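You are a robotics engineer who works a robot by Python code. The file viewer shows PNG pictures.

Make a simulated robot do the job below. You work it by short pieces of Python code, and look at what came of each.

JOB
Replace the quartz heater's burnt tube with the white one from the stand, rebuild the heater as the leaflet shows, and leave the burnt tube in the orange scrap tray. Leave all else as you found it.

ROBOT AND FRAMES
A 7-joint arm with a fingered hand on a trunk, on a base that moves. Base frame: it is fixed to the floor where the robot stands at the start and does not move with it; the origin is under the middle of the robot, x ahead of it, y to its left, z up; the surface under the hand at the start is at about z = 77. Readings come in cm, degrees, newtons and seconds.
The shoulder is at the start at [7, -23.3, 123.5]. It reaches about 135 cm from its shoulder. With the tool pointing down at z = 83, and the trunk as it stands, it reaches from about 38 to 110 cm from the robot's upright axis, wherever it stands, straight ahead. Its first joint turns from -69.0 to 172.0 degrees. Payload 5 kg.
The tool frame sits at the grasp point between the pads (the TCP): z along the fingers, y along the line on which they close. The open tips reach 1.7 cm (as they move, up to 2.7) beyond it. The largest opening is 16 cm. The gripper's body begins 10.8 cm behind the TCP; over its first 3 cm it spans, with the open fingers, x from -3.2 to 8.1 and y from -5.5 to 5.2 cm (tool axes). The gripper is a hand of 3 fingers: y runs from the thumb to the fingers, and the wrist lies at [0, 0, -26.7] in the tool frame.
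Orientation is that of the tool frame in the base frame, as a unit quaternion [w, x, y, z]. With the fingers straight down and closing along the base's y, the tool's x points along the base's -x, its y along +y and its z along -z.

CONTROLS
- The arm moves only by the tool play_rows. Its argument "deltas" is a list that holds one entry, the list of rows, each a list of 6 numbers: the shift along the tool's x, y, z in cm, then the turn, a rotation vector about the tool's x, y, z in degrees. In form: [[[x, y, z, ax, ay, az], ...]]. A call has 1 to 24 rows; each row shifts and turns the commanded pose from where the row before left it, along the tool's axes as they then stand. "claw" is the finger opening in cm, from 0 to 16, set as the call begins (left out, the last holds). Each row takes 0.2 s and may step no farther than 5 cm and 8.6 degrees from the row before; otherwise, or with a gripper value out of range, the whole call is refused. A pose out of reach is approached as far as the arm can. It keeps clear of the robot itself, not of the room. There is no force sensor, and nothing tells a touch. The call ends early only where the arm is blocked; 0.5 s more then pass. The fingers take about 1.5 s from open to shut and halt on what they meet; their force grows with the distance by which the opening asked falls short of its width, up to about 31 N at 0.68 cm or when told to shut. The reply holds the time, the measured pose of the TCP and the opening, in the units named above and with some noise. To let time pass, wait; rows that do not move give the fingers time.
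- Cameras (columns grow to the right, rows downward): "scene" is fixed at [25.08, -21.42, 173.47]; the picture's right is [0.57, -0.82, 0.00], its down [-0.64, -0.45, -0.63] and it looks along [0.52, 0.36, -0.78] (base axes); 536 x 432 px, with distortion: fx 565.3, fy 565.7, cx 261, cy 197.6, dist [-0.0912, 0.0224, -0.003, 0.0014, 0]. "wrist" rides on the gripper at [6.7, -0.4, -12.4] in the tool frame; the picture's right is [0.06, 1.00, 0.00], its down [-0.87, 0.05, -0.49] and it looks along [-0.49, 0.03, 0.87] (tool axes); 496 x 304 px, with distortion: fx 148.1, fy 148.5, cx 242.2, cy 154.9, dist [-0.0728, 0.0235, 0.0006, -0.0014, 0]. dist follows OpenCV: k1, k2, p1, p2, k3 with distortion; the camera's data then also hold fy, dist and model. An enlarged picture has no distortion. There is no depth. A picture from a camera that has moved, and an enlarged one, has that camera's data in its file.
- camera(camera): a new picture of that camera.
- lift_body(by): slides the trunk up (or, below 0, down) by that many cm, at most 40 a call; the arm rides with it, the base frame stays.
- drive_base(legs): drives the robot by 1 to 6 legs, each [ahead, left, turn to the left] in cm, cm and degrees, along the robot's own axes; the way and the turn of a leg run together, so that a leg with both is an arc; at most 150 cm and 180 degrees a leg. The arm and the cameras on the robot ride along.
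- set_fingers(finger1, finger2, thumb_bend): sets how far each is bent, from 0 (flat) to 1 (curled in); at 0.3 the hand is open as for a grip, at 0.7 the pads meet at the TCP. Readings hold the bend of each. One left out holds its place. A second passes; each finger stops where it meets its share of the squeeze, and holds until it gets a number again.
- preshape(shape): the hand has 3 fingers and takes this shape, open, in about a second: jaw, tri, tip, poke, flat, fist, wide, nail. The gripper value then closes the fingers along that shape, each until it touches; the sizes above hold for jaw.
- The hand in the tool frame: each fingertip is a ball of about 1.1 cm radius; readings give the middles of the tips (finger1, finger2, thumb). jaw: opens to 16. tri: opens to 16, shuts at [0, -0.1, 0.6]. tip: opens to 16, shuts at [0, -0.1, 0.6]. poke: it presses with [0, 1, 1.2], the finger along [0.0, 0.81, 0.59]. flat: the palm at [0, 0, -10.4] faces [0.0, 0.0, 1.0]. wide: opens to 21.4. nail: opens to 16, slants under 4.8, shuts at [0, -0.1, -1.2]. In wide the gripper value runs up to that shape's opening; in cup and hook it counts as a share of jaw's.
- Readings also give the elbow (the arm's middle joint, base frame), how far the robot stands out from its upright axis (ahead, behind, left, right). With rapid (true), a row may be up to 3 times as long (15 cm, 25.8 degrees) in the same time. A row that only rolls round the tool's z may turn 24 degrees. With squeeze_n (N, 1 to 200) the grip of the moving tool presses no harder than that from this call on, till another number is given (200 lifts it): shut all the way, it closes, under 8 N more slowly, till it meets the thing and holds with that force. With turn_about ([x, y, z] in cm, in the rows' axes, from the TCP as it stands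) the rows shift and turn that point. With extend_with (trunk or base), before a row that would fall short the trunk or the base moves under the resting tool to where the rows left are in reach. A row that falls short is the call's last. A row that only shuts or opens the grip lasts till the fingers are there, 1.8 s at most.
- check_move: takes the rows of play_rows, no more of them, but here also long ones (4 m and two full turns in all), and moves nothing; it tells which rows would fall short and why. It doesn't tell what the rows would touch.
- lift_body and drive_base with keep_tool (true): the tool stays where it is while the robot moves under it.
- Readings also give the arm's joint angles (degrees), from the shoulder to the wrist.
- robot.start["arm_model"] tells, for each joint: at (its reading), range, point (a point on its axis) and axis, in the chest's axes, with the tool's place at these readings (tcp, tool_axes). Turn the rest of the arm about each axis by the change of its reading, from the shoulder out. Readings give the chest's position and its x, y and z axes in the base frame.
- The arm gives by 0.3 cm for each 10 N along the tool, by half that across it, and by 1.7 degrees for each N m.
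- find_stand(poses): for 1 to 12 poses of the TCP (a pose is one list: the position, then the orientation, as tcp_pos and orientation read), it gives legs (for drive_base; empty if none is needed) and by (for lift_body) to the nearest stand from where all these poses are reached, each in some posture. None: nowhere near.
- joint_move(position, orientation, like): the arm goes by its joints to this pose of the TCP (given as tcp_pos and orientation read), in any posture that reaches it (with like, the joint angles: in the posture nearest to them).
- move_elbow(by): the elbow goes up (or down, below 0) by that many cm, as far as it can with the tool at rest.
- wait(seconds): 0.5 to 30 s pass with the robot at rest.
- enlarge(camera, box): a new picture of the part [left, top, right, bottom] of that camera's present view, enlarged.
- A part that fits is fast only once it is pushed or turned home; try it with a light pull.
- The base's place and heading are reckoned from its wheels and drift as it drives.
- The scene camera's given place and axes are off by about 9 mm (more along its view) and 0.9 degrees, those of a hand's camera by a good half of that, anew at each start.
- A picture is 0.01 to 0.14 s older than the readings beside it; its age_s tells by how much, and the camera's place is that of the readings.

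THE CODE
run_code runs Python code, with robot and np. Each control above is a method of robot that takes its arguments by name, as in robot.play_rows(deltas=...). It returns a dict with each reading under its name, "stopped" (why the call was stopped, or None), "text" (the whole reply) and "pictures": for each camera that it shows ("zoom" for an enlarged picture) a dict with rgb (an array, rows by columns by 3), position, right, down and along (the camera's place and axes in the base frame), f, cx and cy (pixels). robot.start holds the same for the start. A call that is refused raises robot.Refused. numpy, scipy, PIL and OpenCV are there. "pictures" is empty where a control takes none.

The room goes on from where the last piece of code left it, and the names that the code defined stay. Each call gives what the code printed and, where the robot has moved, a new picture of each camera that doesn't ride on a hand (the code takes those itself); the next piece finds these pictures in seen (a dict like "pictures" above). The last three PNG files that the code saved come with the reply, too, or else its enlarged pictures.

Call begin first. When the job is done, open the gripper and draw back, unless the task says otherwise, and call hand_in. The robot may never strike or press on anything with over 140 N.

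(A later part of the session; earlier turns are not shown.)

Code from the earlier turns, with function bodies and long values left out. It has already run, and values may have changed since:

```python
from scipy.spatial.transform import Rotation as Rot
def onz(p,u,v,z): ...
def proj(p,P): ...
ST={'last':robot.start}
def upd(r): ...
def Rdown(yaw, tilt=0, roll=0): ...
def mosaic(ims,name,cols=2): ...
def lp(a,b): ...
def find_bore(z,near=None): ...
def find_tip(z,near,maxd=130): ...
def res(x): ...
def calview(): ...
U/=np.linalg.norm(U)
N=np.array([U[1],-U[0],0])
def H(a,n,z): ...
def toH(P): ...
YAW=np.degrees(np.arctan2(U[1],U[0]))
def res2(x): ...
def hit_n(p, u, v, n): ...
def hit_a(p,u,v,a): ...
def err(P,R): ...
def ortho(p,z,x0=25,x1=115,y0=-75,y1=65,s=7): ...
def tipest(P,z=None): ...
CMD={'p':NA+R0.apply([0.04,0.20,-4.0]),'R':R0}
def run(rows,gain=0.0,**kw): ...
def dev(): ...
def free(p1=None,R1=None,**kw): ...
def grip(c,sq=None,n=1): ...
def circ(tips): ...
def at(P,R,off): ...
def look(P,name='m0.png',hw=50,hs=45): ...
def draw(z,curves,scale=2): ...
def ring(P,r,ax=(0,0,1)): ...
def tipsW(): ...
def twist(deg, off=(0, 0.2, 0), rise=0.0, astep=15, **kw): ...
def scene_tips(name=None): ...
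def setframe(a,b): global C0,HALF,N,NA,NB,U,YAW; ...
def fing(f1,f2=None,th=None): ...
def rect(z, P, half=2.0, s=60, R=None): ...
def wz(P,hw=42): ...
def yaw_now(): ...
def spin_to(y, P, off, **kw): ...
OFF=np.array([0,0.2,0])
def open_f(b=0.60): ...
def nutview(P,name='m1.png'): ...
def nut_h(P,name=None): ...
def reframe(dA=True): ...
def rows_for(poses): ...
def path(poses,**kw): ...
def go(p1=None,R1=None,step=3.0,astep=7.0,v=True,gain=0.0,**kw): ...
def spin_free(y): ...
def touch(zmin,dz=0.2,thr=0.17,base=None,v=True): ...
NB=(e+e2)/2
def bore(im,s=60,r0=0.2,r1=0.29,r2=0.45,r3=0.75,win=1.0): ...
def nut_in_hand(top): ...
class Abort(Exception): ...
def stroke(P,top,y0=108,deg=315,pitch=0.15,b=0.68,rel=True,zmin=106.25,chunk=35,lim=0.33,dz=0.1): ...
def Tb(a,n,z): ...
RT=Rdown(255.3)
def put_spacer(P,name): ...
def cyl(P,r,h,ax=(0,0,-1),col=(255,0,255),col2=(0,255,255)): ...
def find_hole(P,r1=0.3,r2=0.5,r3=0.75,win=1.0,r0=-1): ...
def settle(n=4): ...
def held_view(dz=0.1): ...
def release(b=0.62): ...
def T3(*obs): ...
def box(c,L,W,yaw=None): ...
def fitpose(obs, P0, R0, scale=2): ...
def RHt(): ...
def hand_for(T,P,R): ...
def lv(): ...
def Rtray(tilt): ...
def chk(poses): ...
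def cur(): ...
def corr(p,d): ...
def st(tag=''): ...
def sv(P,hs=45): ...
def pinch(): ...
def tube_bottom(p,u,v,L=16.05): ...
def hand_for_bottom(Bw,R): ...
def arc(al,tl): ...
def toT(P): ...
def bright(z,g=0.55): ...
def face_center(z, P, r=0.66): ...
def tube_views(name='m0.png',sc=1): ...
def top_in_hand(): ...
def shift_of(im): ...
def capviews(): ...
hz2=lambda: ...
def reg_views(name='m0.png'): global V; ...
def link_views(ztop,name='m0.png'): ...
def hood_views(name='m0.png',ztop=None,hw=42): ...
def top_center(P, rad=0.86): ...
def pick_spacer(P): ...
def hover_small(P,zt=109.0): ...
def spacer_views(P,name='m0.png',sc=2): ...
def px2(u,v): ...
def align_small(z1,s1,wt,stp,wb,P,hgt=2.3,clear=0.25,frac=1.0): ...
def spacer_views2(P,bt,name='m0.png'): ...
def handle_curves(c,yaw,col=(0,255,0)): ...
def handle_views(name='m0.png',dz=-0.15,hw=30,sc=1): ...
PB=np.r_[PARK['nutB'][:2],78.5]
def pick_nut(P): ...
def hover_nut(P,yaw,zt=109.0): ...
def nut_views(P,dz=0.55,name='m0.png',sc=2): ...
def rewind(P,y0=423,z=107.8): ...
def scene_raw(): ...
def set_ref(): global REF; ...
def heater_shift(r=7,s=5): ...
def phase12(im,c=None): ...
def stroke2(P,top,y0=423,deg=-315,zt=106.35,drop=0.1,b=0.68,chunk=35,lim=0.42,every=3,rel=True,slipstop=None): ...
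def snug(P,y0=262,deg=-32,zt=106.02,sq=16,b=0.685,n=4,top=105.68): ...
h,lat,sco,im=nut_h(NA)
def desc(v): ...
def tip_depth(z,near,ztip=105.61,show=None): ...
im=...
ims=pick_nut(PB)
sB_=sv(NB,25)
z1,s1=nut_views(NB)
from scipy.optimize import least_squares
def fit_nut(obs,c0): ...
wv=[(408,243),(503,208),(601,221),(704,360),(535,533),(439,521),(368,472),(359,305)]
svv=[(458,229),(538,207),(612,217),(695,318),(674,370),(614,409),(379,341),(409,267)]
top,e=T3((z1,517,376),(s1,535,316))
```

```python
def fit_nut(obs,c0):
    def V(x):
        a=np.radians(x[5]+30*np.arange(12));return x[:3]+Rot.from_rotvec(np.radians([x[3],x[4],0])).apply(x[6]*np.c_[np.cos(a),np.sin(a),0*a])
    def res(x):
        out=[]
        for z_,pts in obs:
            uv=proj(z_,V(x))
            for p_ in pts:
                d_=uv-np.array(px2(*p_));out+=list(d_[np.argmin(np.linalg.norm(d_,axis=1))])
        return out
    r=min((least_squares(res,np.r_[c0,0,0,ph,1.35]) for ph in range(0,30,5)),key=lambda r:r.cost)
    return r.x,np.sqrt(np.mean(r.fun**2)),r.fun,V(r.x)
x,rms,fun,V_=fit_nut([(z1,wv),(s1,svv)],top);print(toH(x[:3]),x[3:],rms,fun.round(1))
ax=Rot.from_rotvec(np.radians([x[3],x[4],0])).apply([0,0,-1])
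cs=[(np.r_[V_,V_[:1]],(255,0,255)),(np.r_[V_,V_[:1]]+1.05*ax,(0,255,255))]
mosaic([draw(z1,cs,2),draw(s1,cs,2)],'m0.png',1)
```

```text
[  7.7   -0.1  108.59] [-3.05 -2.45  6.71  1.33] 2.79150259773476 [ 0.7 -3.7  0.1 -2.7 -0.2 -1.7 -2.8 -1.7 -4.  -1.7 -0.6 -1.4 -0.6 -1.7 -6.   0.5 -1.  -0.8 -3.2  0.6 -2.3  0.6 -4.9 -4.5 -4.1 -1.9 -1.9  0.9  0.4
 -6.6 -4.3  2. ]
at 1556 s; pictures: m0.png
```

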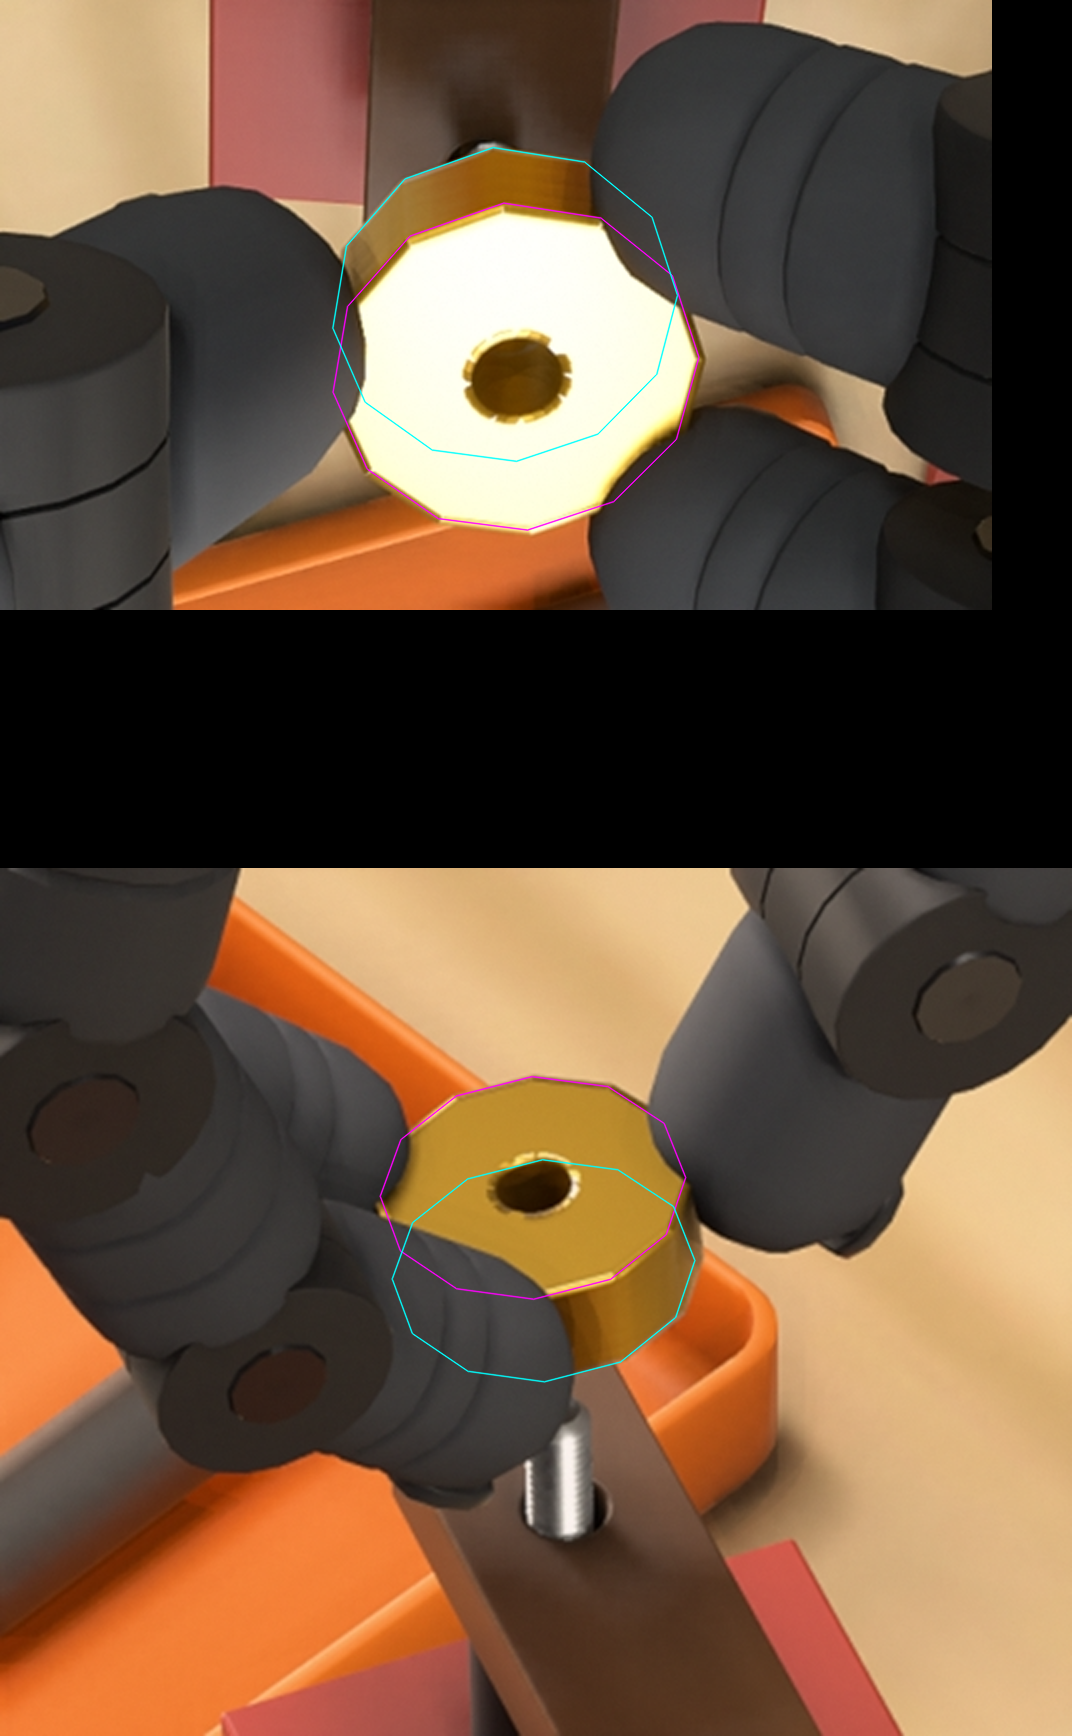

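```python
def fit_nut(obs,x0):
    def V(x):
        a=np.radians(x[5]+30*np.arange(12));return x[:3]+Rot.from_rotvec(np.radians([x[3],x[4],0])).apply(x[6]*np.c_[np.cos(a),np.sin(a),0*a])
    def res(x):
        out=[]
        for z_,pts in obs:
            uv=proj(z_,V(x))
            for p_ in pts:
                d_=uv-np.array(px2(*p_));out+=list(d_[np.argmin(np.linalg.norm(d_,axis=1))])
        return np.array(out)
    x=np.array(x0,float);hs=np.array([.01,.01,.01,.3,.3,.3,.01])
    for it in range(30):
        r=res(x);J=np.array([(res(x+np.eye(7)[k]*hs[k])-res(x-np.eye(7)[k]*hs[k]))/(2*hs[k]) for k in range(7)]).T
        w=1/np.sqrt(1+(r/1.5)**2);x=x-0.7*np.linalg.lstsq(J*w[:,None],r*w,rcond=None)[0]
    r=res(x);return x,np.sqrt(np.mean(r**2)),r,V(x)
x,rms,fun,V_=fit_nut([(z1,wv[:-1]),(s1,svv[:-1])],x);print(toH(x[:3]),x[3:],rms,fun.round(1))
ax=Rot.from_rotvec(np.radians([x[3],x[4],0])).apply([0,0,-1])
cs=[(np.r_[V_,V_[:1]],(255,0,255)),(np.r_[V_,V_[:1]]+1.05*ax,(0,255,255))]
mosaic([draw(z1,cs,2)[100:600,250:800],draw(s1,cs,2)[150:650,280:830]],'m0.png',2)
```

```text
[  7.72  -0.11 108.59] [-3.34 -1.26  7.11  1.34] 2.6603528391302986 [-0.1 -2.2 -0.3 -1.3 -0.1 -0.3 -1.6 -0.2 -3.1 -0.4 -0.1 -0.2 -0.6 -0.4 -2.4 -1.1 -4.4  0.3 -3.   0.2 -4.9 -5.4 -4.  -3.2 -1.9 -0.6 -1.  -7.5]
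at 1556 s; pictures: m0.png
```

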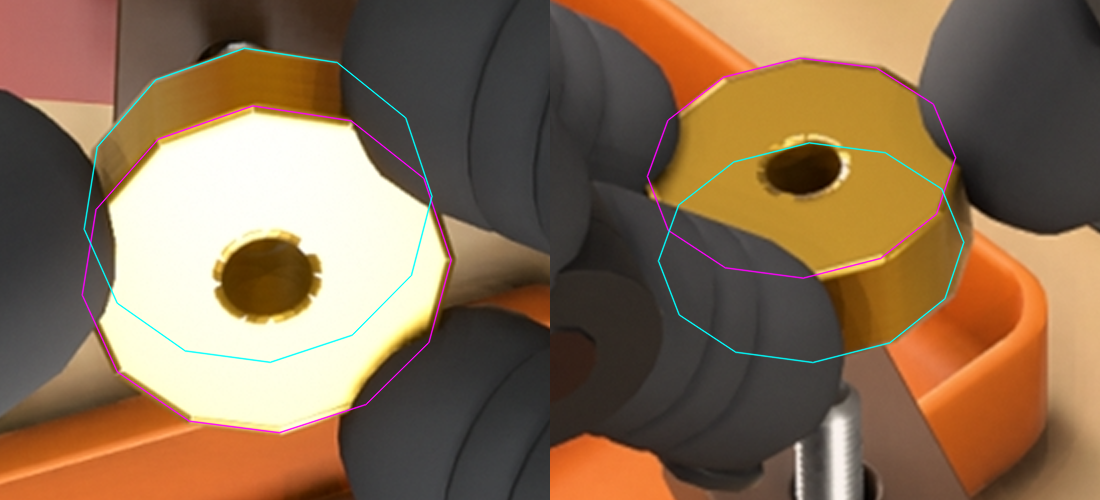

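```python
NB2=NB+0.09*N
nt=CMD['R'].inv().apply(x[:3]-CMD['p']);print(nt)
Rn=Rot.from_rotvec(np.radians([-1.25*x[3],-1.25*x[4],0]))*CMD['R']
go(at(NB2+[0,0,1.54+0.45],Rn,nt),Rn,step=0.3,astep=1.5)
z1,s1=nut_views(NB2,dz=nt[2])
```

```text
[0.04 0.3  0.41]
 t=1557 tcp [ 74.88  16.49 108.01] dev [ 0.09 -0.06  0.03] [-0.06 -0.32  0.26] gap 2.53 J7 28.0
at 1557 s; pictures: scene, m0.png
```

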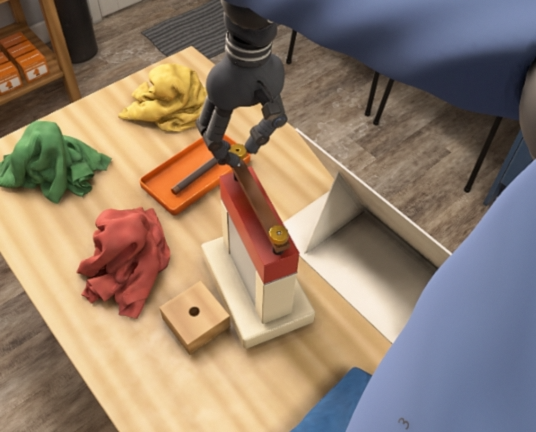

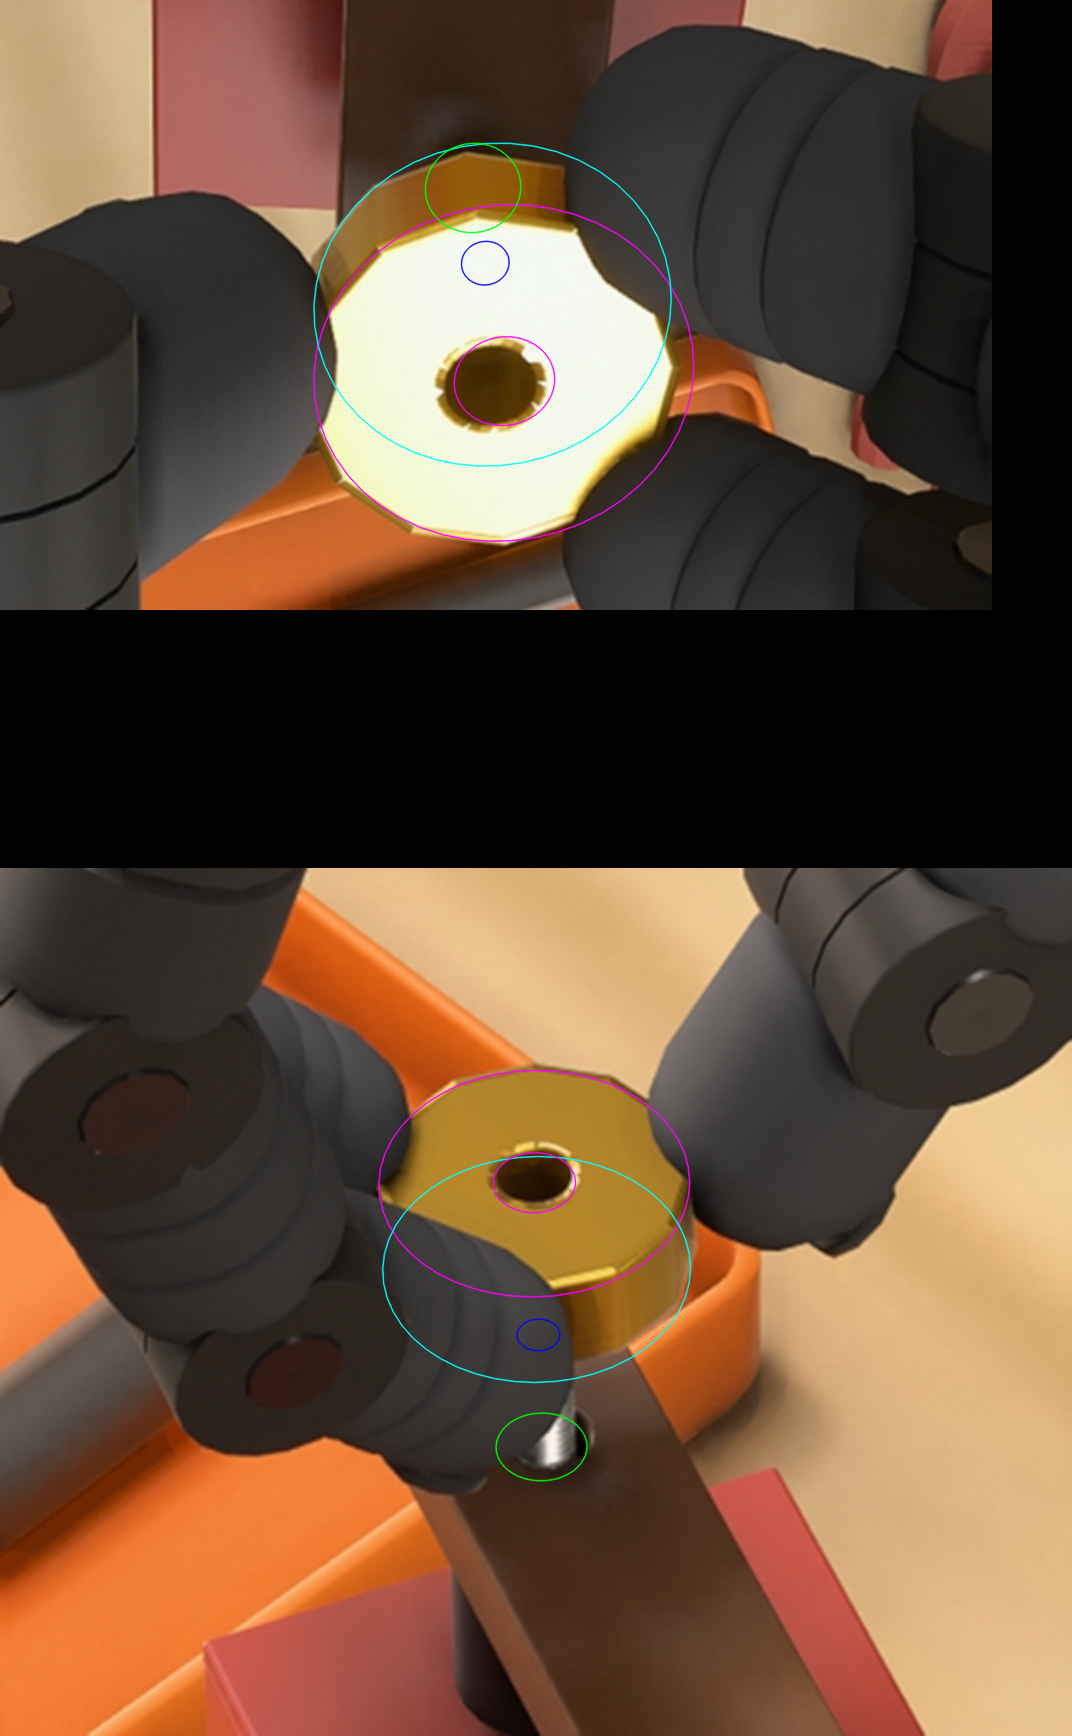

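```python
top,e=T3((z1,491,384),(s1,534,308));print('nut',toH(top),e,'rod',toH(NB2))
for nm,u,v,zz in (('handle L',343,100,104.12),('handle R',612,20,104.12),('hood L',155,100,100.93),('hood R',744,10,100.93),('hood end',250,208,100.93)):
    print(nm,toH(onz(z1,*px2(u,v),zz)))
for nm,u,v,zz in (('handle R',722,1500-868,104.12),('handle Rc',630,1347-868,104.12),('hood Rc',776,1469-868,100.93),('hood Lc',205,1644-868,100.93),('rod',544,1450-868,104.12)):
    print('scene',nm,toH(onz(s1,*px2(u,v),zz)))
```

```text
nut [  7.88   0.15 107.51] [0.03, 0.03] rod [  7.79   0.09 105.61]
handle L [  7.05   1.23 104.12]
handle R [  6.26  -0.95 104.12]
hood L [  8.35   3.   100.93]
hood R [  7.15  -2.75 100.93]
hood end [  9.46   2.05 100.93]
scene handle R [  6.55   1.34 104.12]
scene handle Rc [  8.6    1.29 104.12]
scene hood Rc [  9.33   3.05 100.93]
scene hood Lc [  9.4   -2.68 100.93]
scene rod [  7.74   0.1  104.12]
at 1557 s; pictures: none, as the robot has not moved
```

```python
go(CMD['p']-0.07*U-0.07*N-[0,0,0.15],step=0.1)
ims=[held_view(-0.45)]
for k in range(3):
    go(CMD['p']-[0,0,0.25],step=0.1);print(ST['last']['fingertips'])
    ims.append(held_view(-0.45))
mosaic(ims,'m1.png',2)
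z1,s1=nut_views(NB2,dz=nt[2],sc=1)
```

```text
t=1558 tcp [ 74.7   16.56 107.85] dev [0.   0.04 0.02] [-0.06 -0.32  0.26] gap 2.53 J7 28.2 
 t=1559 tcp [ 74.71  16.44 107.55] dev [ 0.01 -0.08 -0.03] [-0.06 -0.32  0.26] gap 2.53 J7 28.2 
[[1.5, 1.83, 0.57], [-1.41, 2.1, 0.74], [-0.06, -2.01, 0.53]]
 t=1560 tcp [ 74.54  16.44 107.4 ] dev [-0.17 -0.08  0.07] [-0.06 -0.32  0.26] gap 2.43 J7 28.3 
[[1.43, 1.73, 0.64], [-1.55, 1.86, 0.78], [-0.01, -1.81, 0.61]]
 t=1561 tcp [ 74.77  16.55 107.11] dev [0.06 0.03 0.03] [-0.06 -0.32  0.26] gap 2.45 J7 28.3 
[[1.48, 1.88, 0.72], [-1.53, 2.05, 0.8], [-0.05, -1.75, 0.37]]
at 1561 s; pictures: scene, m1.png, m0.png
```

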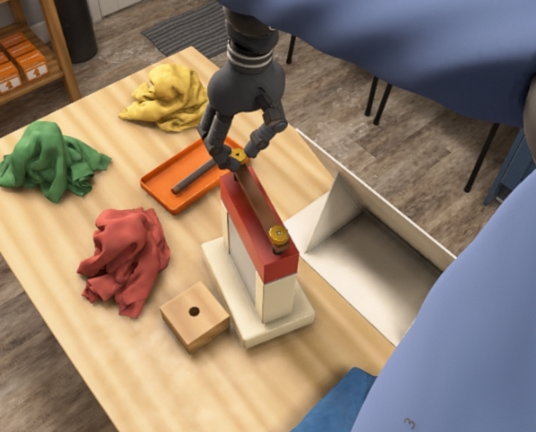

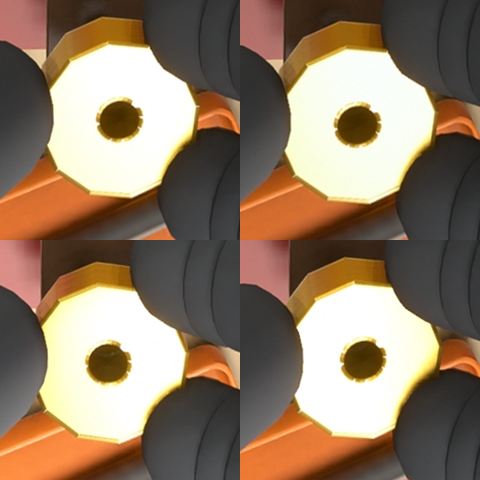

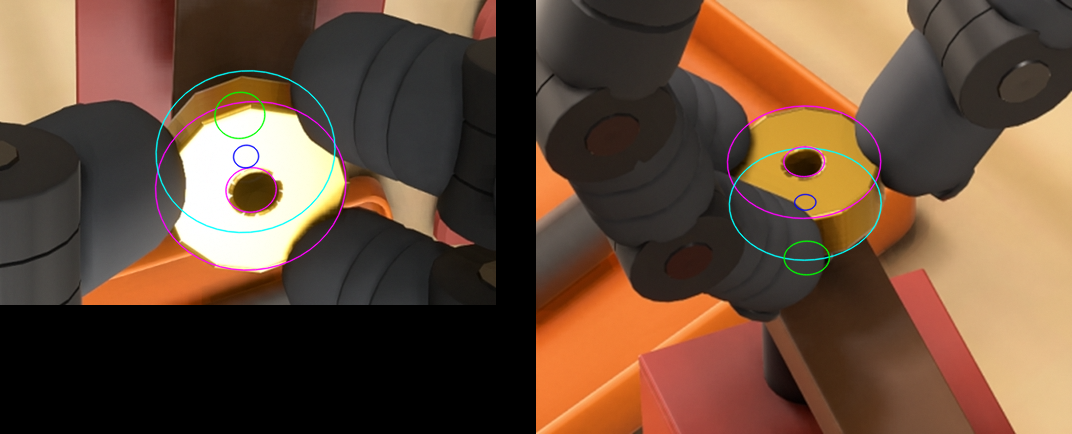

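```python
ims=[]
for k in range(2):
    go(CMD['p']-[0,0,0.25],step=0.1);print(ST['last']['fingertips'])
    ims.append(held_view(-0.45))
mosaic(ims,'m1.png',2)
z1,s1=nut_views(NB2,dz=nt[2],sc=1)
```

```text
t=1562 tcp [ 74.73  16.6  106.81] dev [ 0.01  0.08 -0.02] [-0.06 -0.32  0.26] gap 2.45 J7 28.5 
[[1.48, 1.88, 0.72], [-1.53, 2.05, 0.8], [-0.05, -1.75, 0.37]]
 t=1563 tcp [ 74.84  16.49 106.65] dev [ 0.12 -0.03  0.07] [ 0.08 -0.11  0.27] gap 2.44 J7 28.6 
[[1.48, 1.88, 0.72], [-1.53, 2.05, 0.8], [-0.04, -1.94, 0.54]]
at 1563 s; pictures: scene, m1.png, m0.png
```

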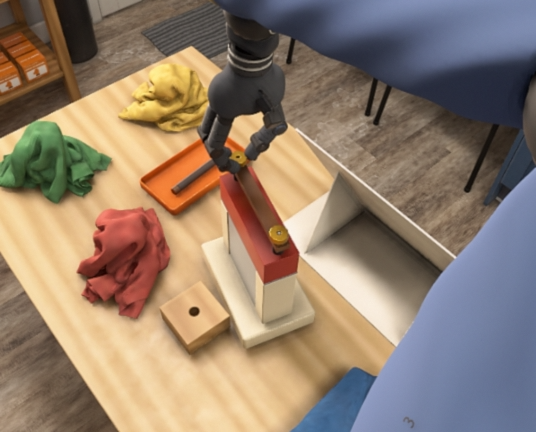

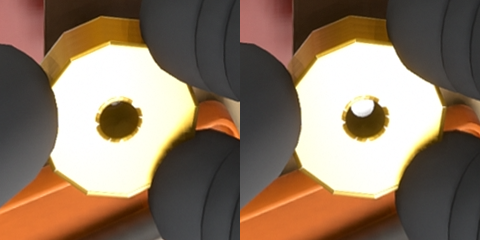

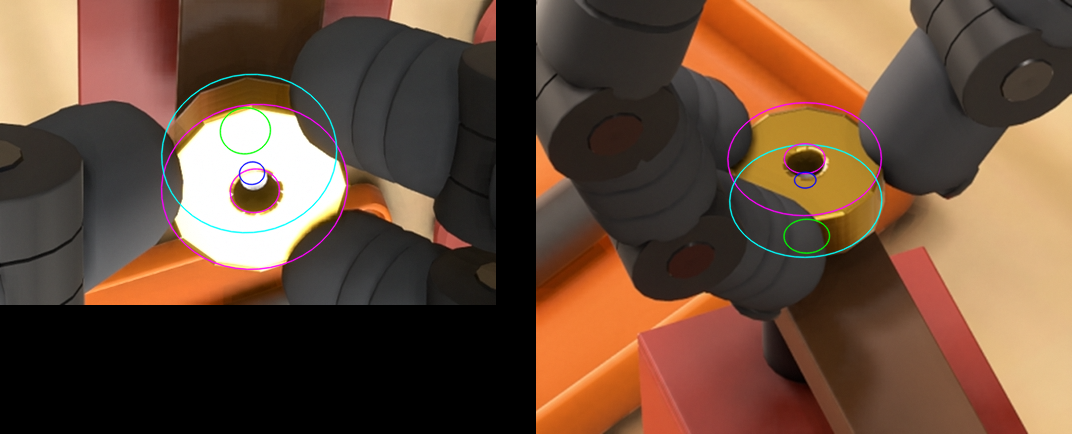

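```python
open_f()
go(CMD['p']+[0,0,1.2],step=0.4)
go(at([NB2[0],NB2[1],107.8],Rdown(YAW+180),OFF),Rdown(YAW+180),astep=3)
rewind(NB2)
hs_=[];IM=[]
h,lat,sco,im=nut_h(NB2);print('height',h,lat,sco);hs_.append(im)
set_ref()
try:
    for top,zt in ((106.08,106.65),(106.0,106.57)):
        stroke2(NB2,top,zt=zt,drop=0.12,chunk=35)
        rewind(NB2)
        h,lat,sco,im=nut_h(NB2);print('height',h,lat,sco);hs_.append(im)
except Abort as e: print('abort',e)
mosaic(IM,'m1.png',3);mosaic(hs_,'m0.png',3)
```

```text
t=1565 tcp [ 74.66  16.45 107.71] dev [-0.07 -0.07 -0.07] [-0.07 -0.32  0.11] gap 4.87 J7 28.2 
 t=1566 tcp [ 74.74  16.74 107.85] dev [0.07 0.16 0.05] [-0.1   0.07 -0.29] gap 4.87 J7 28.0 
Traceback (most recent call last):
  File "code169", line 6, in <module>
    h,lat,sco,im=nut_h(NB2);print('height',h,lat,sco);hs_.append(im)
                 ~~~~~^^^^^
  File "code33", line 15, in nut_h
    return best[1],best[2],best[0],draw(zz,[(ring(best[3],1.35),(255,0,255)),(P,(255,0,0))],1)
                   ~~~~^^^
IndexError: tuple index out of range
at 1569 s; pictures: scene, 2832_zoom.png
```

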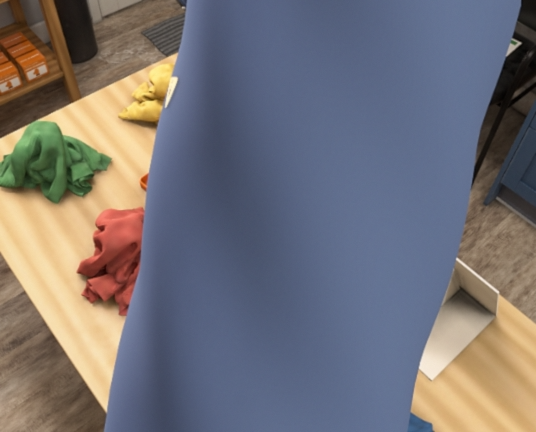

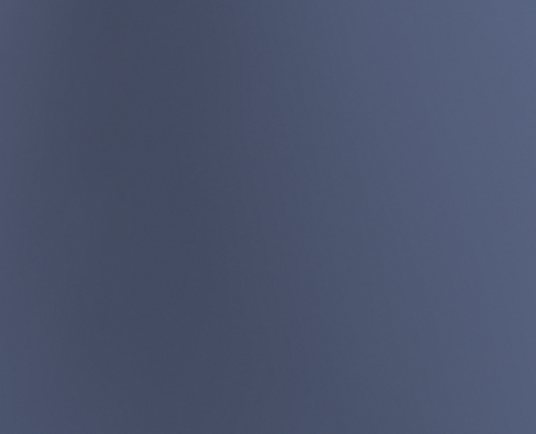

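```python
print(ST['last']['elbow'],ST['last']['joint angles'])
upd(robot.move_elbow(by=-9));st();print(ST['last']['elbow'],ST['last']['joint angles'])
try:
    h,lat,sco,im=nut_h(NB2);print('height',h,lat,sco);mosaic([im],'m0.png',1)
except Exception as e: print(e)
```

```text
[43.93, -11.8, 164.34] [141.0, -8.7, -140.2, 94.2, -27.5, 46.2, -136.4]
 t=1570 tcp [ 74.38  16.77 107.8 ] dev [ 0.04 -0.    0.01] [ 0.19 -0.16 -0.16] gap 4.87 J7 -153.8 
[53.49, -20.92, 155.31] [126.2, 1.3, -116.8, 90.4, -63.9, 35.5, -153.8]
height 0.4600000000000001 2.7755575615628914e-17 0.9692152177908473
at 1570 s; pictures: scene, m0.png
```

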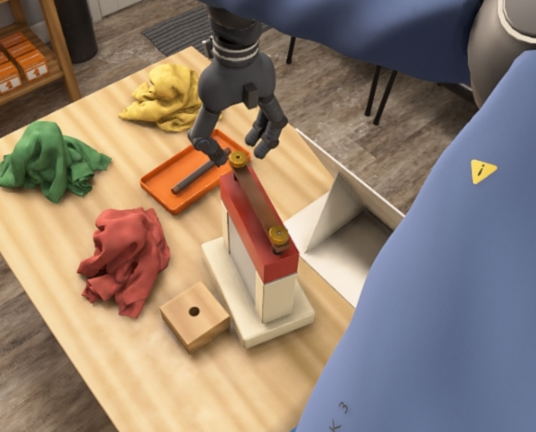

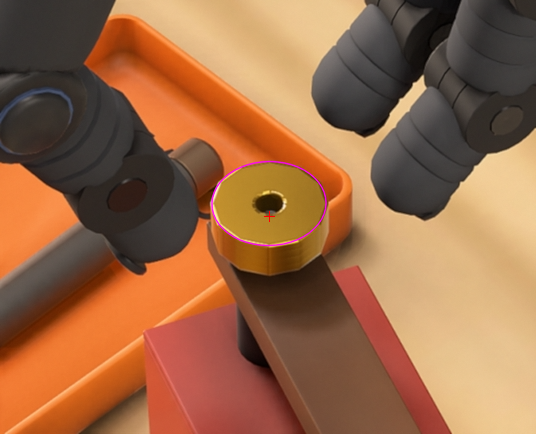

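```python
def clear_view():
    e=ST['last']['elbow']
    if e[2]>158.5: upd(robot.move_elbow(by=round(155-e[2],1)))
def height(P):
    clear_view();h,lat,sco,im=nut_h(P);print('height',round(h,2),round(lat,2),round(sco,2));hs_.append(im);return h
hs_=[];IM=[]
set_ref()
try:
    for top,zt in ((106.05,106.62),(105.98,106.55)):
        stroke2(NB2,top,y0=400,deg=-290,zt=zt,drop=0.12,chunk=36)
        rewind(NB2,400);height(NB2)
except Abort as e: print('abort',e)
mosaic(IM,'m1.png',3);mosaic(hs_,'m0.png',3)
```

```text
before [0.25 0.  ] 0.7 [14.62  4.5   1.38 -0.23 -0.13]
fing [0.65, 0.65, 0.67] [[1.5, 2.06, 0.69], [-1.51, 1.87, 0.73], [-0.03, -2.08, 0.64]] gap 2.82 dev [-0.12  0.08 -0.04] (array([0.1 , 0.22]), np.float64(1.206788969076928))
phase 3.0
   0 yaw 364 [0.25 0.17] [ 1.89  1.7  -2.08] [-0.09  0.    0.01] dyaw 0.15 heater 0.00 0.99 ph 4.5 d 1.5
   1 yaw 328 [0.23 0.28] [ 1.89  1.79 -2.08] [-0.05  0.26 -0.08] dyaw 0.04 heater 0.00 0.99 ph 3.0 d -1.5
   2 yaw 291 [0.2  0.28] [ 1.89  1.79 -2.08] [0.13 0.17 0.01] dyaw -0.06 heater 0.00 1.0 ph 3.0 d 0.0
   3 yaw 255 [0.05 0.33] [ 1.85  1.85 -1.98] [ 0.06  0.09 -0.03] dyaw -0.26 heater 0.00 1.0 ph 1.5 d -1.5
   4 yaw 219 [0.12 0.33] [ 1.85  1.89 -1.98] [ 0.05 -0.02 -0.08] dyaw -0.05 heater 0.00 0.99 ph 1.5 d 0.0
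   5 yaw 183 [0.2  0.18] [ 2.    1.89 -1.88] [ 0.04  0.05 -0.02] dyaw 0.23 heater 0.25 0.99 ph 3.0 d 1.5
   6 yaw 147 [0.12 0.12] [ 2.02  1.89 -2.  ] [ 0.03  0.11 -0.02] dyaw -0.01 heater 0.00 1.0 ph 3.0 d 0.0
   7 yaw 110 [0.13 0.27] [ 1.85  1.77 -2.  ] [-0.08  0.12 -0.03] dyaw 0.02 heater 0.00 1.0 ph 1.5 d -1.5
height 0.38 0.04 0.97
before [0.13 0.1 ] 0.75 [15.39 24.    1.32 -0.08 -0.02]
fing [0.65, 0.65, 0.67] [[1.52, 2.0, 0.85], [-1.53, 1.95, 0.87], [-0.03, -2.18, 0.64]] gap 2.8 dev [-0.18  0.19  0.04] (array([0.02, 0.18]), np.float64(1.257810594597213))
phase 24.0
   0 yaw 364 [0.05 0.13] [ 1.8   1.85 -2.18] [0.01 0.08 0.1 ] dyaw -0.02 heater 0.00 0.99 ph 22.5 d -1.5
   1 yaw 328 [0.05 0.18] [ 1.8   1.85 -2.18] [ 0.05  0.08 -0.02] dyaw 0.10 heater 0.00 0.99 ph 21.0 d -1.5
   2 yaw 291 [0.13 0.12] [ 1.8   1.85 -2.18] [-0.08  0.14 -0.1 ] dyaw 0.04 heater 0.00 1.0 ph 21.0 d 0.0
   3 yaw 255 [0.03 0.18] [ 1.8   1.87 -1.99] [0.03 0.02 0.01] dyaw -0.31 heater 0.00 1.0 ph 19.5 d -1.5
   4 yaw 219 [0.02 0.33] [ 1.88  1.96 -1.99] [ 0.01 -0.02  0.01] dyaw -0.10 heater 0.00 0.99 ph 21.0 d 1.5
   5 yaw 183 [-0.08  0.23] [ 1.88  1.96 -1.89] [-0.18 -0.06  0.09] dyaw -0.16 heater 0.25 0.99 ph 21.0 d 0.0
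   6 yaw 147 [-0.03  0.3 ] [ 1.88  1.85 -2.02] [-0.02  0.02  0.01] dyaw 0.16 heater 0.00 1.0 ph 21.0 d 0.0
   7 yaw 110 [-0.03  0.08] [ 1.92  1.85 -2.02] [-0.08  0.17 -0.11] dyaw -0.29 heater 0.00 1.0 ph 21.0 d 0.0
height 0.3 0.04 0.97
at 1619 s; pictures: scene, m1.png, m0.png
```

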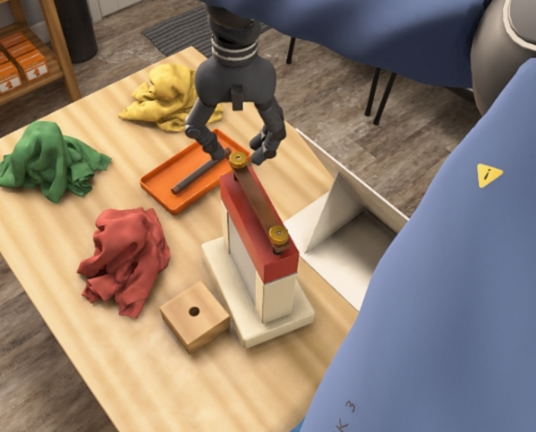

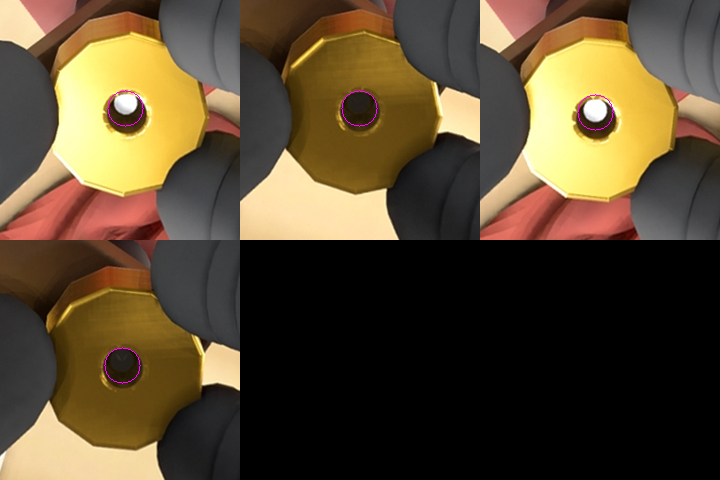

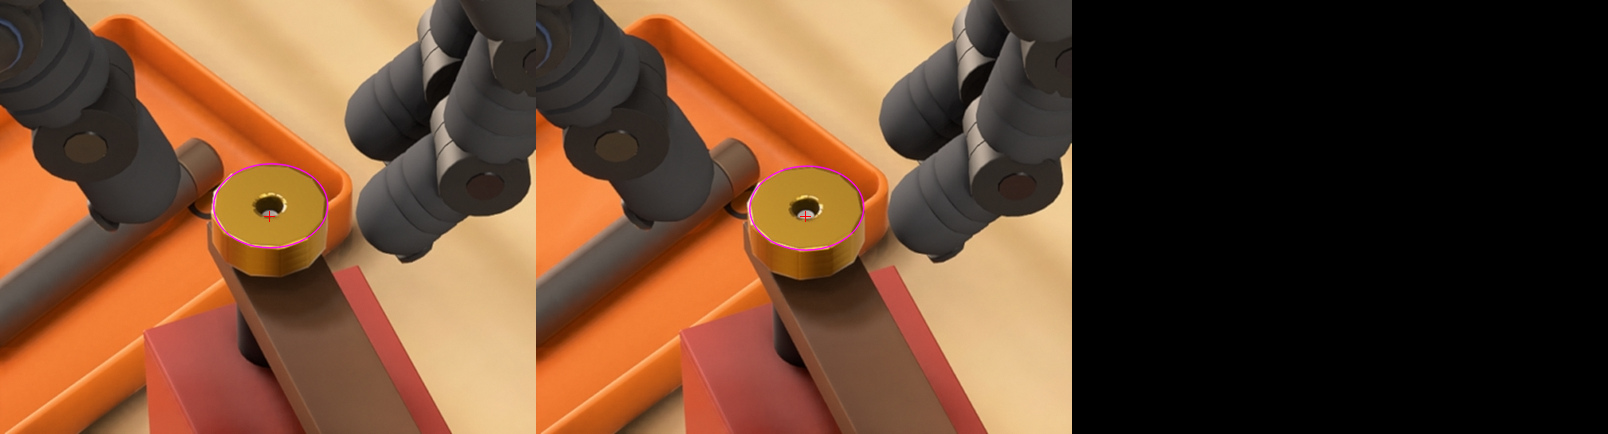

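```python
hs_=[];IM=[]
try:
    for top,zt in ((105.88,106.47),(105.8,106.39)):
        stroke2(NB2,top,y0=400,deg=-290,zt=zt,drop=0.08,chunk=24,slipstop=2,every=4)
        rewind(NB2,400);height(NB2)
except Abort as e: print('abort',e)
mosaic(IM,'m1.png',3);mosaic(hs_,'m0.png',2)
```

```text
before [0.15 0.2 ] 0.82 [15.06 10.5   1.38 -0.03 -0.05]
fing [0.65, 0.65, 0.67] [[1.45, 1.93, 0.67], [-1.43, 2.0, 0.76], [-0.04, -2.05, 0.62]] gap 2.78 dev [-0.11  0.12 -0.13] (array([-0.03,  0.22]), np.float64(1.166114600749729))
phase 10.5
   0 yaw 376 [0.23 0.23] [ 1.82  1.83 -2.05] [-0.03  0.12 -0.18] dyaw 0.17 heater 0.00 0.99 ph 9.0 d -1.5
   1 yaw 352 [0.15 0.08] [ 1.82  1.83 -2.05] [-0.21  0.01 -0.02] dyaw 0.12 heater 0.25 0.98 ph 7.5 d -1.5
   2 yaw 327 [0.15 0.38] [ 1.82  1.83 -2.19] [ 0.    0.21 -0.02] dyaw -0.04 heater 0.00 0.99 ph 7.5 d 0.0
   3 yaw 303 [0.25 0.13] [ 1.82  1.83 -2.19] [-0.07  0.06 -0.  ] dyaw -0.09 heater 0.00 0.99 ph 7.5 d 0.0
   4 yaw 279 [0.   0.13] [ 1.82  1.79 -2.19] [-0.04  0.08 -0.01] dyaw -0.09 heater 0.00 0.99 ph 7.5 d 0.0
   5 yaw 255 [ 0.22 -0.08] [ 1.82  1.88 -2.19] [-0.06  0.17  0.04] dyaw -0.18 heater 0.00 0.99 ph 6.0 d -1.5
   6 yaw 231 [0.13 0.27] [ 1.88  1.88 -1.95] [0.06 0.05 0.02] dyaw -0.20 heater 0.00 0.99 ph 7.5 d 1.5
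   7 yaw 206 [0.13 0.23] [ 1.88  1.88 -1.95] [-0.09 -0.03  0.14] dyaw -0.18 heater 0.00 0.99 ph 6.0 d -1.5
   8 yaw 182 [0.22 0.33] [ 1.88  1.88 -1.95] [ 0.12 -0.1   0.06] dyaw -0.15 heater 0.25 0.98 ph 6.0 d 0.0
   9 yaw 158 [0.12 0.3 ] [ 1.88  1.88 -1.95] [-0.15 -0.1   0.02] dyaw -0.16 heater 0.00 0.99 ph 6.0 d 0.0
   10 yaw 134 [-0.08  0.35] [ 1.88  1.88 -1.95] [-0.23  0.06 -0.13] dyaw 0.13 heater 0.00 1.0 ph 6.0 d 0.0
   11 yaw 110 [0.25 0.25] [ 1.88  1.85 -1.95] [-0.12 -0.08  0.09] dyaw -0.08 heater 0.00 1.0 ph 7.5 d 1.5
height 0.22 0.04 0.97
before [0.15 0.12] 0.9 [15.15 25.5   1.38 -0.12 -0.07]
fing [0.65, 0.65, 0.67] [[1.48, 1.9, 0.84], [-1.53, 1.82, 0.67], [0.0, -2.13, 0.71]] gap 2.8 dev [-0.07  0.14  0.03] (array([0.02, 0.15]), np.float64(1.179336696945501))
phase 27.0
   0 yaw 376 [0.25 0.25] [ 1.77  1.82 -2.15] [-0.06  0.09 -0.02] dyaw 0.16 heater 0.00 0.99 ph 25.5 d -1.5
   1 yaw 352 [0.13 0.2 ] [ 1.77  1.82 -2.15] [-0.05  0.12  0.02] dyaw 0.11 heater 0.25 0.98 ph 24.0 d -1.5
   2 yaw 327 [0.02 0.18] [ 1.7   1.82 -2.15] [-0.09  0.1  -0.01] dyaw 0.05 heater 0.00 0.99 ph 22.5 d -1.5
   3 yaw 303 [0.23 0.08] [ 1.7   1.82 -2.15] [-0.07  0.08  0.03] dyaw -0.04 heater 0.25 0.99 ph 24.0 d 1.5
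   4 yaw 279 [-0.02  0.13] [ 1.7   1.82 -2.15] [-0.08 -0.01 -0.03] dyaw 0.06 heater 0.00 0.99 ph 22.5 d -1.5
   5 yaw 255 [0.   0.32] [ 1.79  1.9  -1.96] [-0.    0.01  0.05] dyaw -0.10 heater 0.00 0.99 ph 22.5 d 0.0
   6 yaw 231 [0.   0.35] [ 1.79  1.9  -2.03] [-0.01 -0.08  0.08] dyaw -0.06 heater 0.00 1.0 ph 22.5 d 0.0
   7 yaw 206 [-0.08  0.2 ] [ 1.98  1.97 -2.03] [-0.11 -0.03 -0.08] dyaw -0.08 heater 0.00 0.99 ph 19.5 d -3.0
   8 yaw 182 [-0.15  0.33] [ 1.98  1.97 -2.03] [-0.26 -0.06  0.04] dyaw -0.05 heater 0.25 0.98 ph 22.5 d 3.0
   9 yaw 158 [-0.02  0.3 ] [ 1.98  1.97 -2.03] [-0.24  0.01 -0.  ] dyaw -0.29 heater 0.00 0.99 ph 21.0 d -1.5
   10 yaw 134 [-0.08  0.28] [ 1.82  1.89 -2.03] [-0.2   0.03  0.12] dyaw 0.02 heater 0.00 1.0 ph 22.5 d 1.5
   11 yaw 110 [-0.1   0.25] [ 1.89  1.89 -2.03] [-0.22  0.24  0.06] dyaw 0.01 heater 0.00 1.0 ph 22.5 d 0.0
height 0.14 0.04 0.96
at 1669 s; pictures: scene, m1.png, m0.png
```

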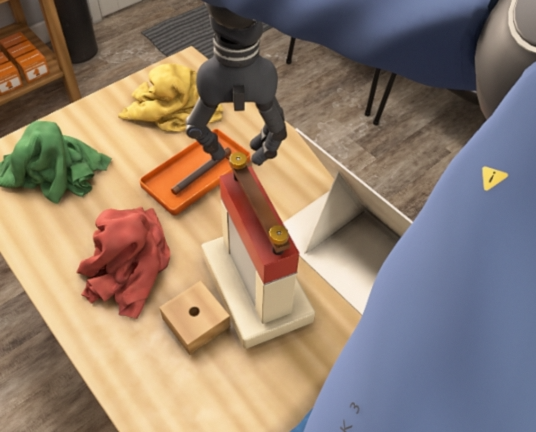

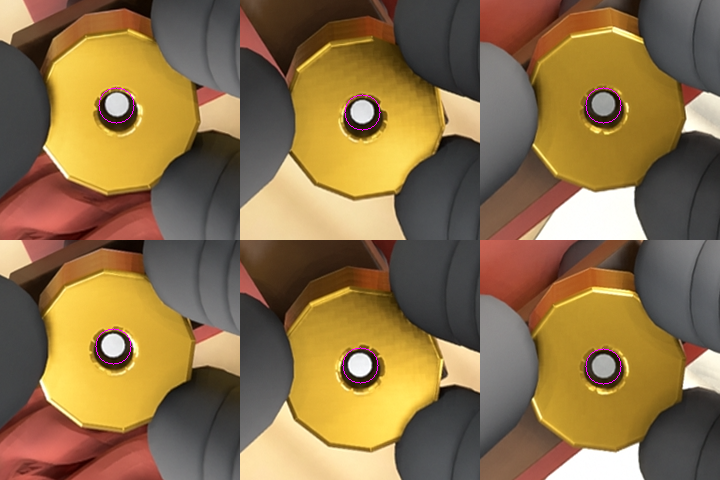

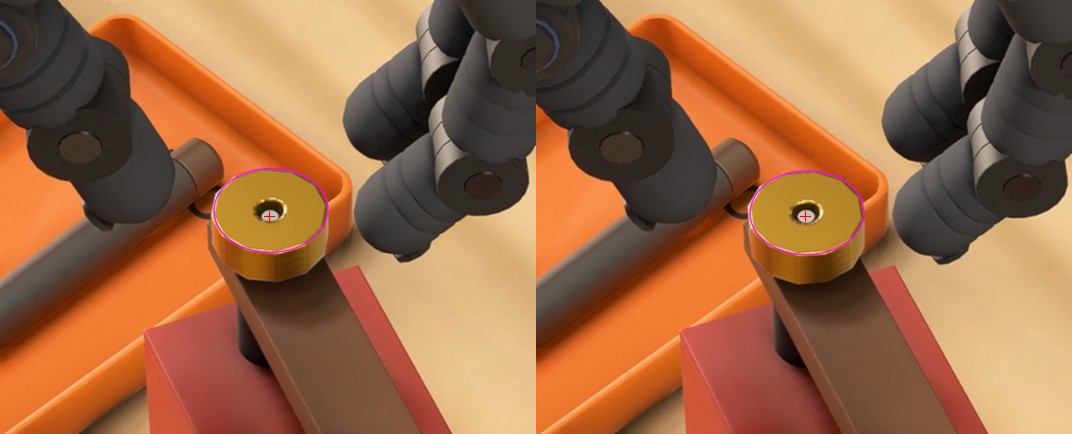

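```python
hs_=[];IM=[]
try:
    stroke2(NB2,105.72,y0=400,deg=-290,zt=106.32,drop=0.04,chunk=10,slipstop=3,every=6)
except Abort as e: print('abort',e)
rewind(NB2,400);height(NB2)
zn=sv(NB2,23);x,im=tip_depth(zn,tuple(int(round(a)) for a in proj(zn,NB2)));print('h %.3f phase %.1f r %.3f lat %.3f'%tuple(x));hs_.append(im)
mosaic(IM,'m1.png',3);mosaic(hs_,'m0.png',2)
```

```text
before [0.15 0.13] 0.99 [15.1  12.    1.32 -0.03 -0.08]
fing [0.65, 0.65, 0.67] [[1.44, 1.88, 0.67], [-1.52, 1.79, 0.8], [-0.07, -2.0, 0.64]] gap 2.75 dev [-0.08  0.22  0.04] (array([0.01, 0.2 ]), np.float64(1.1042773147902754))
phase 12.0
   0 yaw 390 [-0.02  0.18] [ 1.78  1.87 -2.19] [-0.05  0.07 -0.01] dyaw 0.03 heater 0.00 1.0 ph 10.5 d -1.5
   1 yaw 380 [0.18 0.17] [ 1.78  1.87 -2.19] [-0.04  0.1  -0.02] dyaw 0.16 heater 0.00 0.99 ph 10.5 d 0.0
   2 yaw 370 [-0.02  0.33] [ 1.78  1.87 -2.19] [ 0.02  0.19 -0.05] dyaw -0.11 heater 0.00 0.99 ph 9.0 d -1.5
   3 yaw 360 [-0.13  0.38] [ 1.78  1.87 -2.19] [ 0.02  0.2  -0.04] dyaw 0.13 heater 0.25 0.99 ph 9.0 d 0.0
   4 yaw 350 [0.08 0.37] [ 1.88  1.87 -2.19] [ 0.01  0.19 -0.03] dyaw 0.26 heater 0.00 0.99 ph 10.5 d 1.5
   5 yaw 340 [0.32 0.23] [ 1.88  1.87 -2.19] [-0.14  0.12  0.03] dyaw 0.09 heater 0.25 0.98 ph 9.0 d -1.5
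   6 yaw 330 [0.18 0.12] [ 1.88  1.87 -2.19] [-0.13  0.11  0.04] dyaw 0.11 heater 0.00 0.99 ph 9.0 d 0.0
   7 yaw 320 [0.03 0.23] [ 1.76  1.87 -2.13] [-0.02  0.09 -0.02] dyaw -0.12 heater 0.00 0.99 ph 9.0 d 0.0
   8 yaw 310 [0.12 0.25] [ 1.76  1.87 -2.13] [-0.03  0.09 -0.01] dyaw 0.11 heater 0.00 0.99 ph 9.0 d 0.0
   9 yaw 300 [0.13 0.13] [ 1.76  1.87 -2.13] [-0.01  0.06 -0.01] dyaw -0.08 heater 0.25 0.99 ph 9.0 d 0.0
   10 yaw 290 [0.05 0.22] [ 1.94  1.87 -2.13] [-0.01  0.08  0.02] dyaw -0.19 heater 0.25 1.0 ph 9.0 d 0.0
   11 yaw 280 [0.1  0.32] [ 1.94  1.87 -2.13] [0.02 0.07 0.02] dyaw -0.01 heater 0.00 0.99 ph 7.5 d -1.5
   12 yaw 270 [0.15 0.  ] [ 1.94  1.87 -2.13] [-0.03  0.03  0.02] dyaw -0.15 heater 0.25 0.99 ph 9.0 d 1.5
   13 yaw 260 [0.03 0.13] [ 1.94  1.87 -2.13] [0.01 0.09 0.05] dyaw 0.04 heater 0.25 0.99 ph 9.0 d 0.0
   14 yaw 250 [0.17 0.1 ] [ 1.94  1.87 -2.13] [0.01 0.06 0.02] dyaw 0.07 heater 0.00 0.99 ph 7.5 d -1.5
   15 yaw 240 [0.12 0.23] [ 1.94  1.87 -1.94] [0.05 0.09 0.02] dyaw 0.17 heater 0.00 0.99 ph 7.5 d 0.0
   16 yaw 230 [0.05 0.13] [ 1.94  1.87 -1.94] [0.05 0.04 0.03] dyaw -0.19 heater 0.35 0.99 ph 7.5 d 0.0
   17 yaw 220 [0.1  0.35] [ 1.94  1.87 -1.94] [0.04 0.02 0.05] dyaw -0.25 heater 0.00 0.99 ph 7.5 d 0.0
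   18 yaw 210 [0.2  0.27] [ 1.94  1.87 -1.94] [0.07 0.01 0.04] dyaw -0.33 heater 0.00 0.99 ph 7.5 d 0.0
   19 yaw 200 [0.12 0.18] [ 1.94  1.87 -1.94] [ 0.05 -0.01  0.04] dyaw -0.06 heater 0.00 0.99 ph 6.0 d -1.5
   20 yaw 190 [0.22 0.15] [ 1.94  1.87 -1.94] [0.13 0.05 0.02] dyaw -0.23 heater 0.00 0.98 ph 7.5 d 1.5
   21 yaw 180 [0.32 0.22] [ 1.94  1.87 -1.94] [0.11 0.03 0.03] dyaw -0.10 heater 0.00 0.98 ph 6.0 d -1.5
   22 yaw 170 [0.  0.2] [ 1.94  1.87 -1.94] [-0.07  0.03 -0.05] dyaw 0.03 heater 0.00 0.99 ph 6.0 d 0.0
   23 yaw 160 [0.03 0.22] [ 1.94  1.87 -1.94] [-0.02  0.01  0.02] dyaw 0.09 heater 0.00 0.99 ph 6.0 d 0.0
   24 yaw 150 [-0.03  0.07] [ 1.94  1.87 -1.94] [-0.04  0.02  0.06] dyaw -0.11 heater 0.00 1.0 ph 4.5 d -1.5
   25 yaw 140 [-0.08  0.38] [ 1.94  1.87 -1.94] [-0.16 -0.13  0.03] dyaw 0.03 heater 0.25 1.0 ph 4.5 d 0.0
   26 yaw 130 [0.13 0.38] [ 1.94  1.87 -1.94] [-0.17 -0.12  0.03] dyaw 0.22 heater 0.25 1.0 ph 6.0 d 1.5
   27 yaw 120 [0.07 0.3 ] [ 1.94  1.87 -1.94] [-0.2  -0.11  0.03] dyaw 0.27 heater 0.25 1.0 ph 4.5 d -1.5
   28 yaw 110 [0.17 0.35] [ 1.94  1.87 -1.94] [-0.18 -0.09  0.04] dyaw -0.03 heater 0.25 1.0 ph 4.5 d 0.0
height 0.06 0.04 0.96
h 0.074 phase 16.4 r 1.391 lat 0.002
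at 1703 s; pictures: scene, m1.png, m0.png
```

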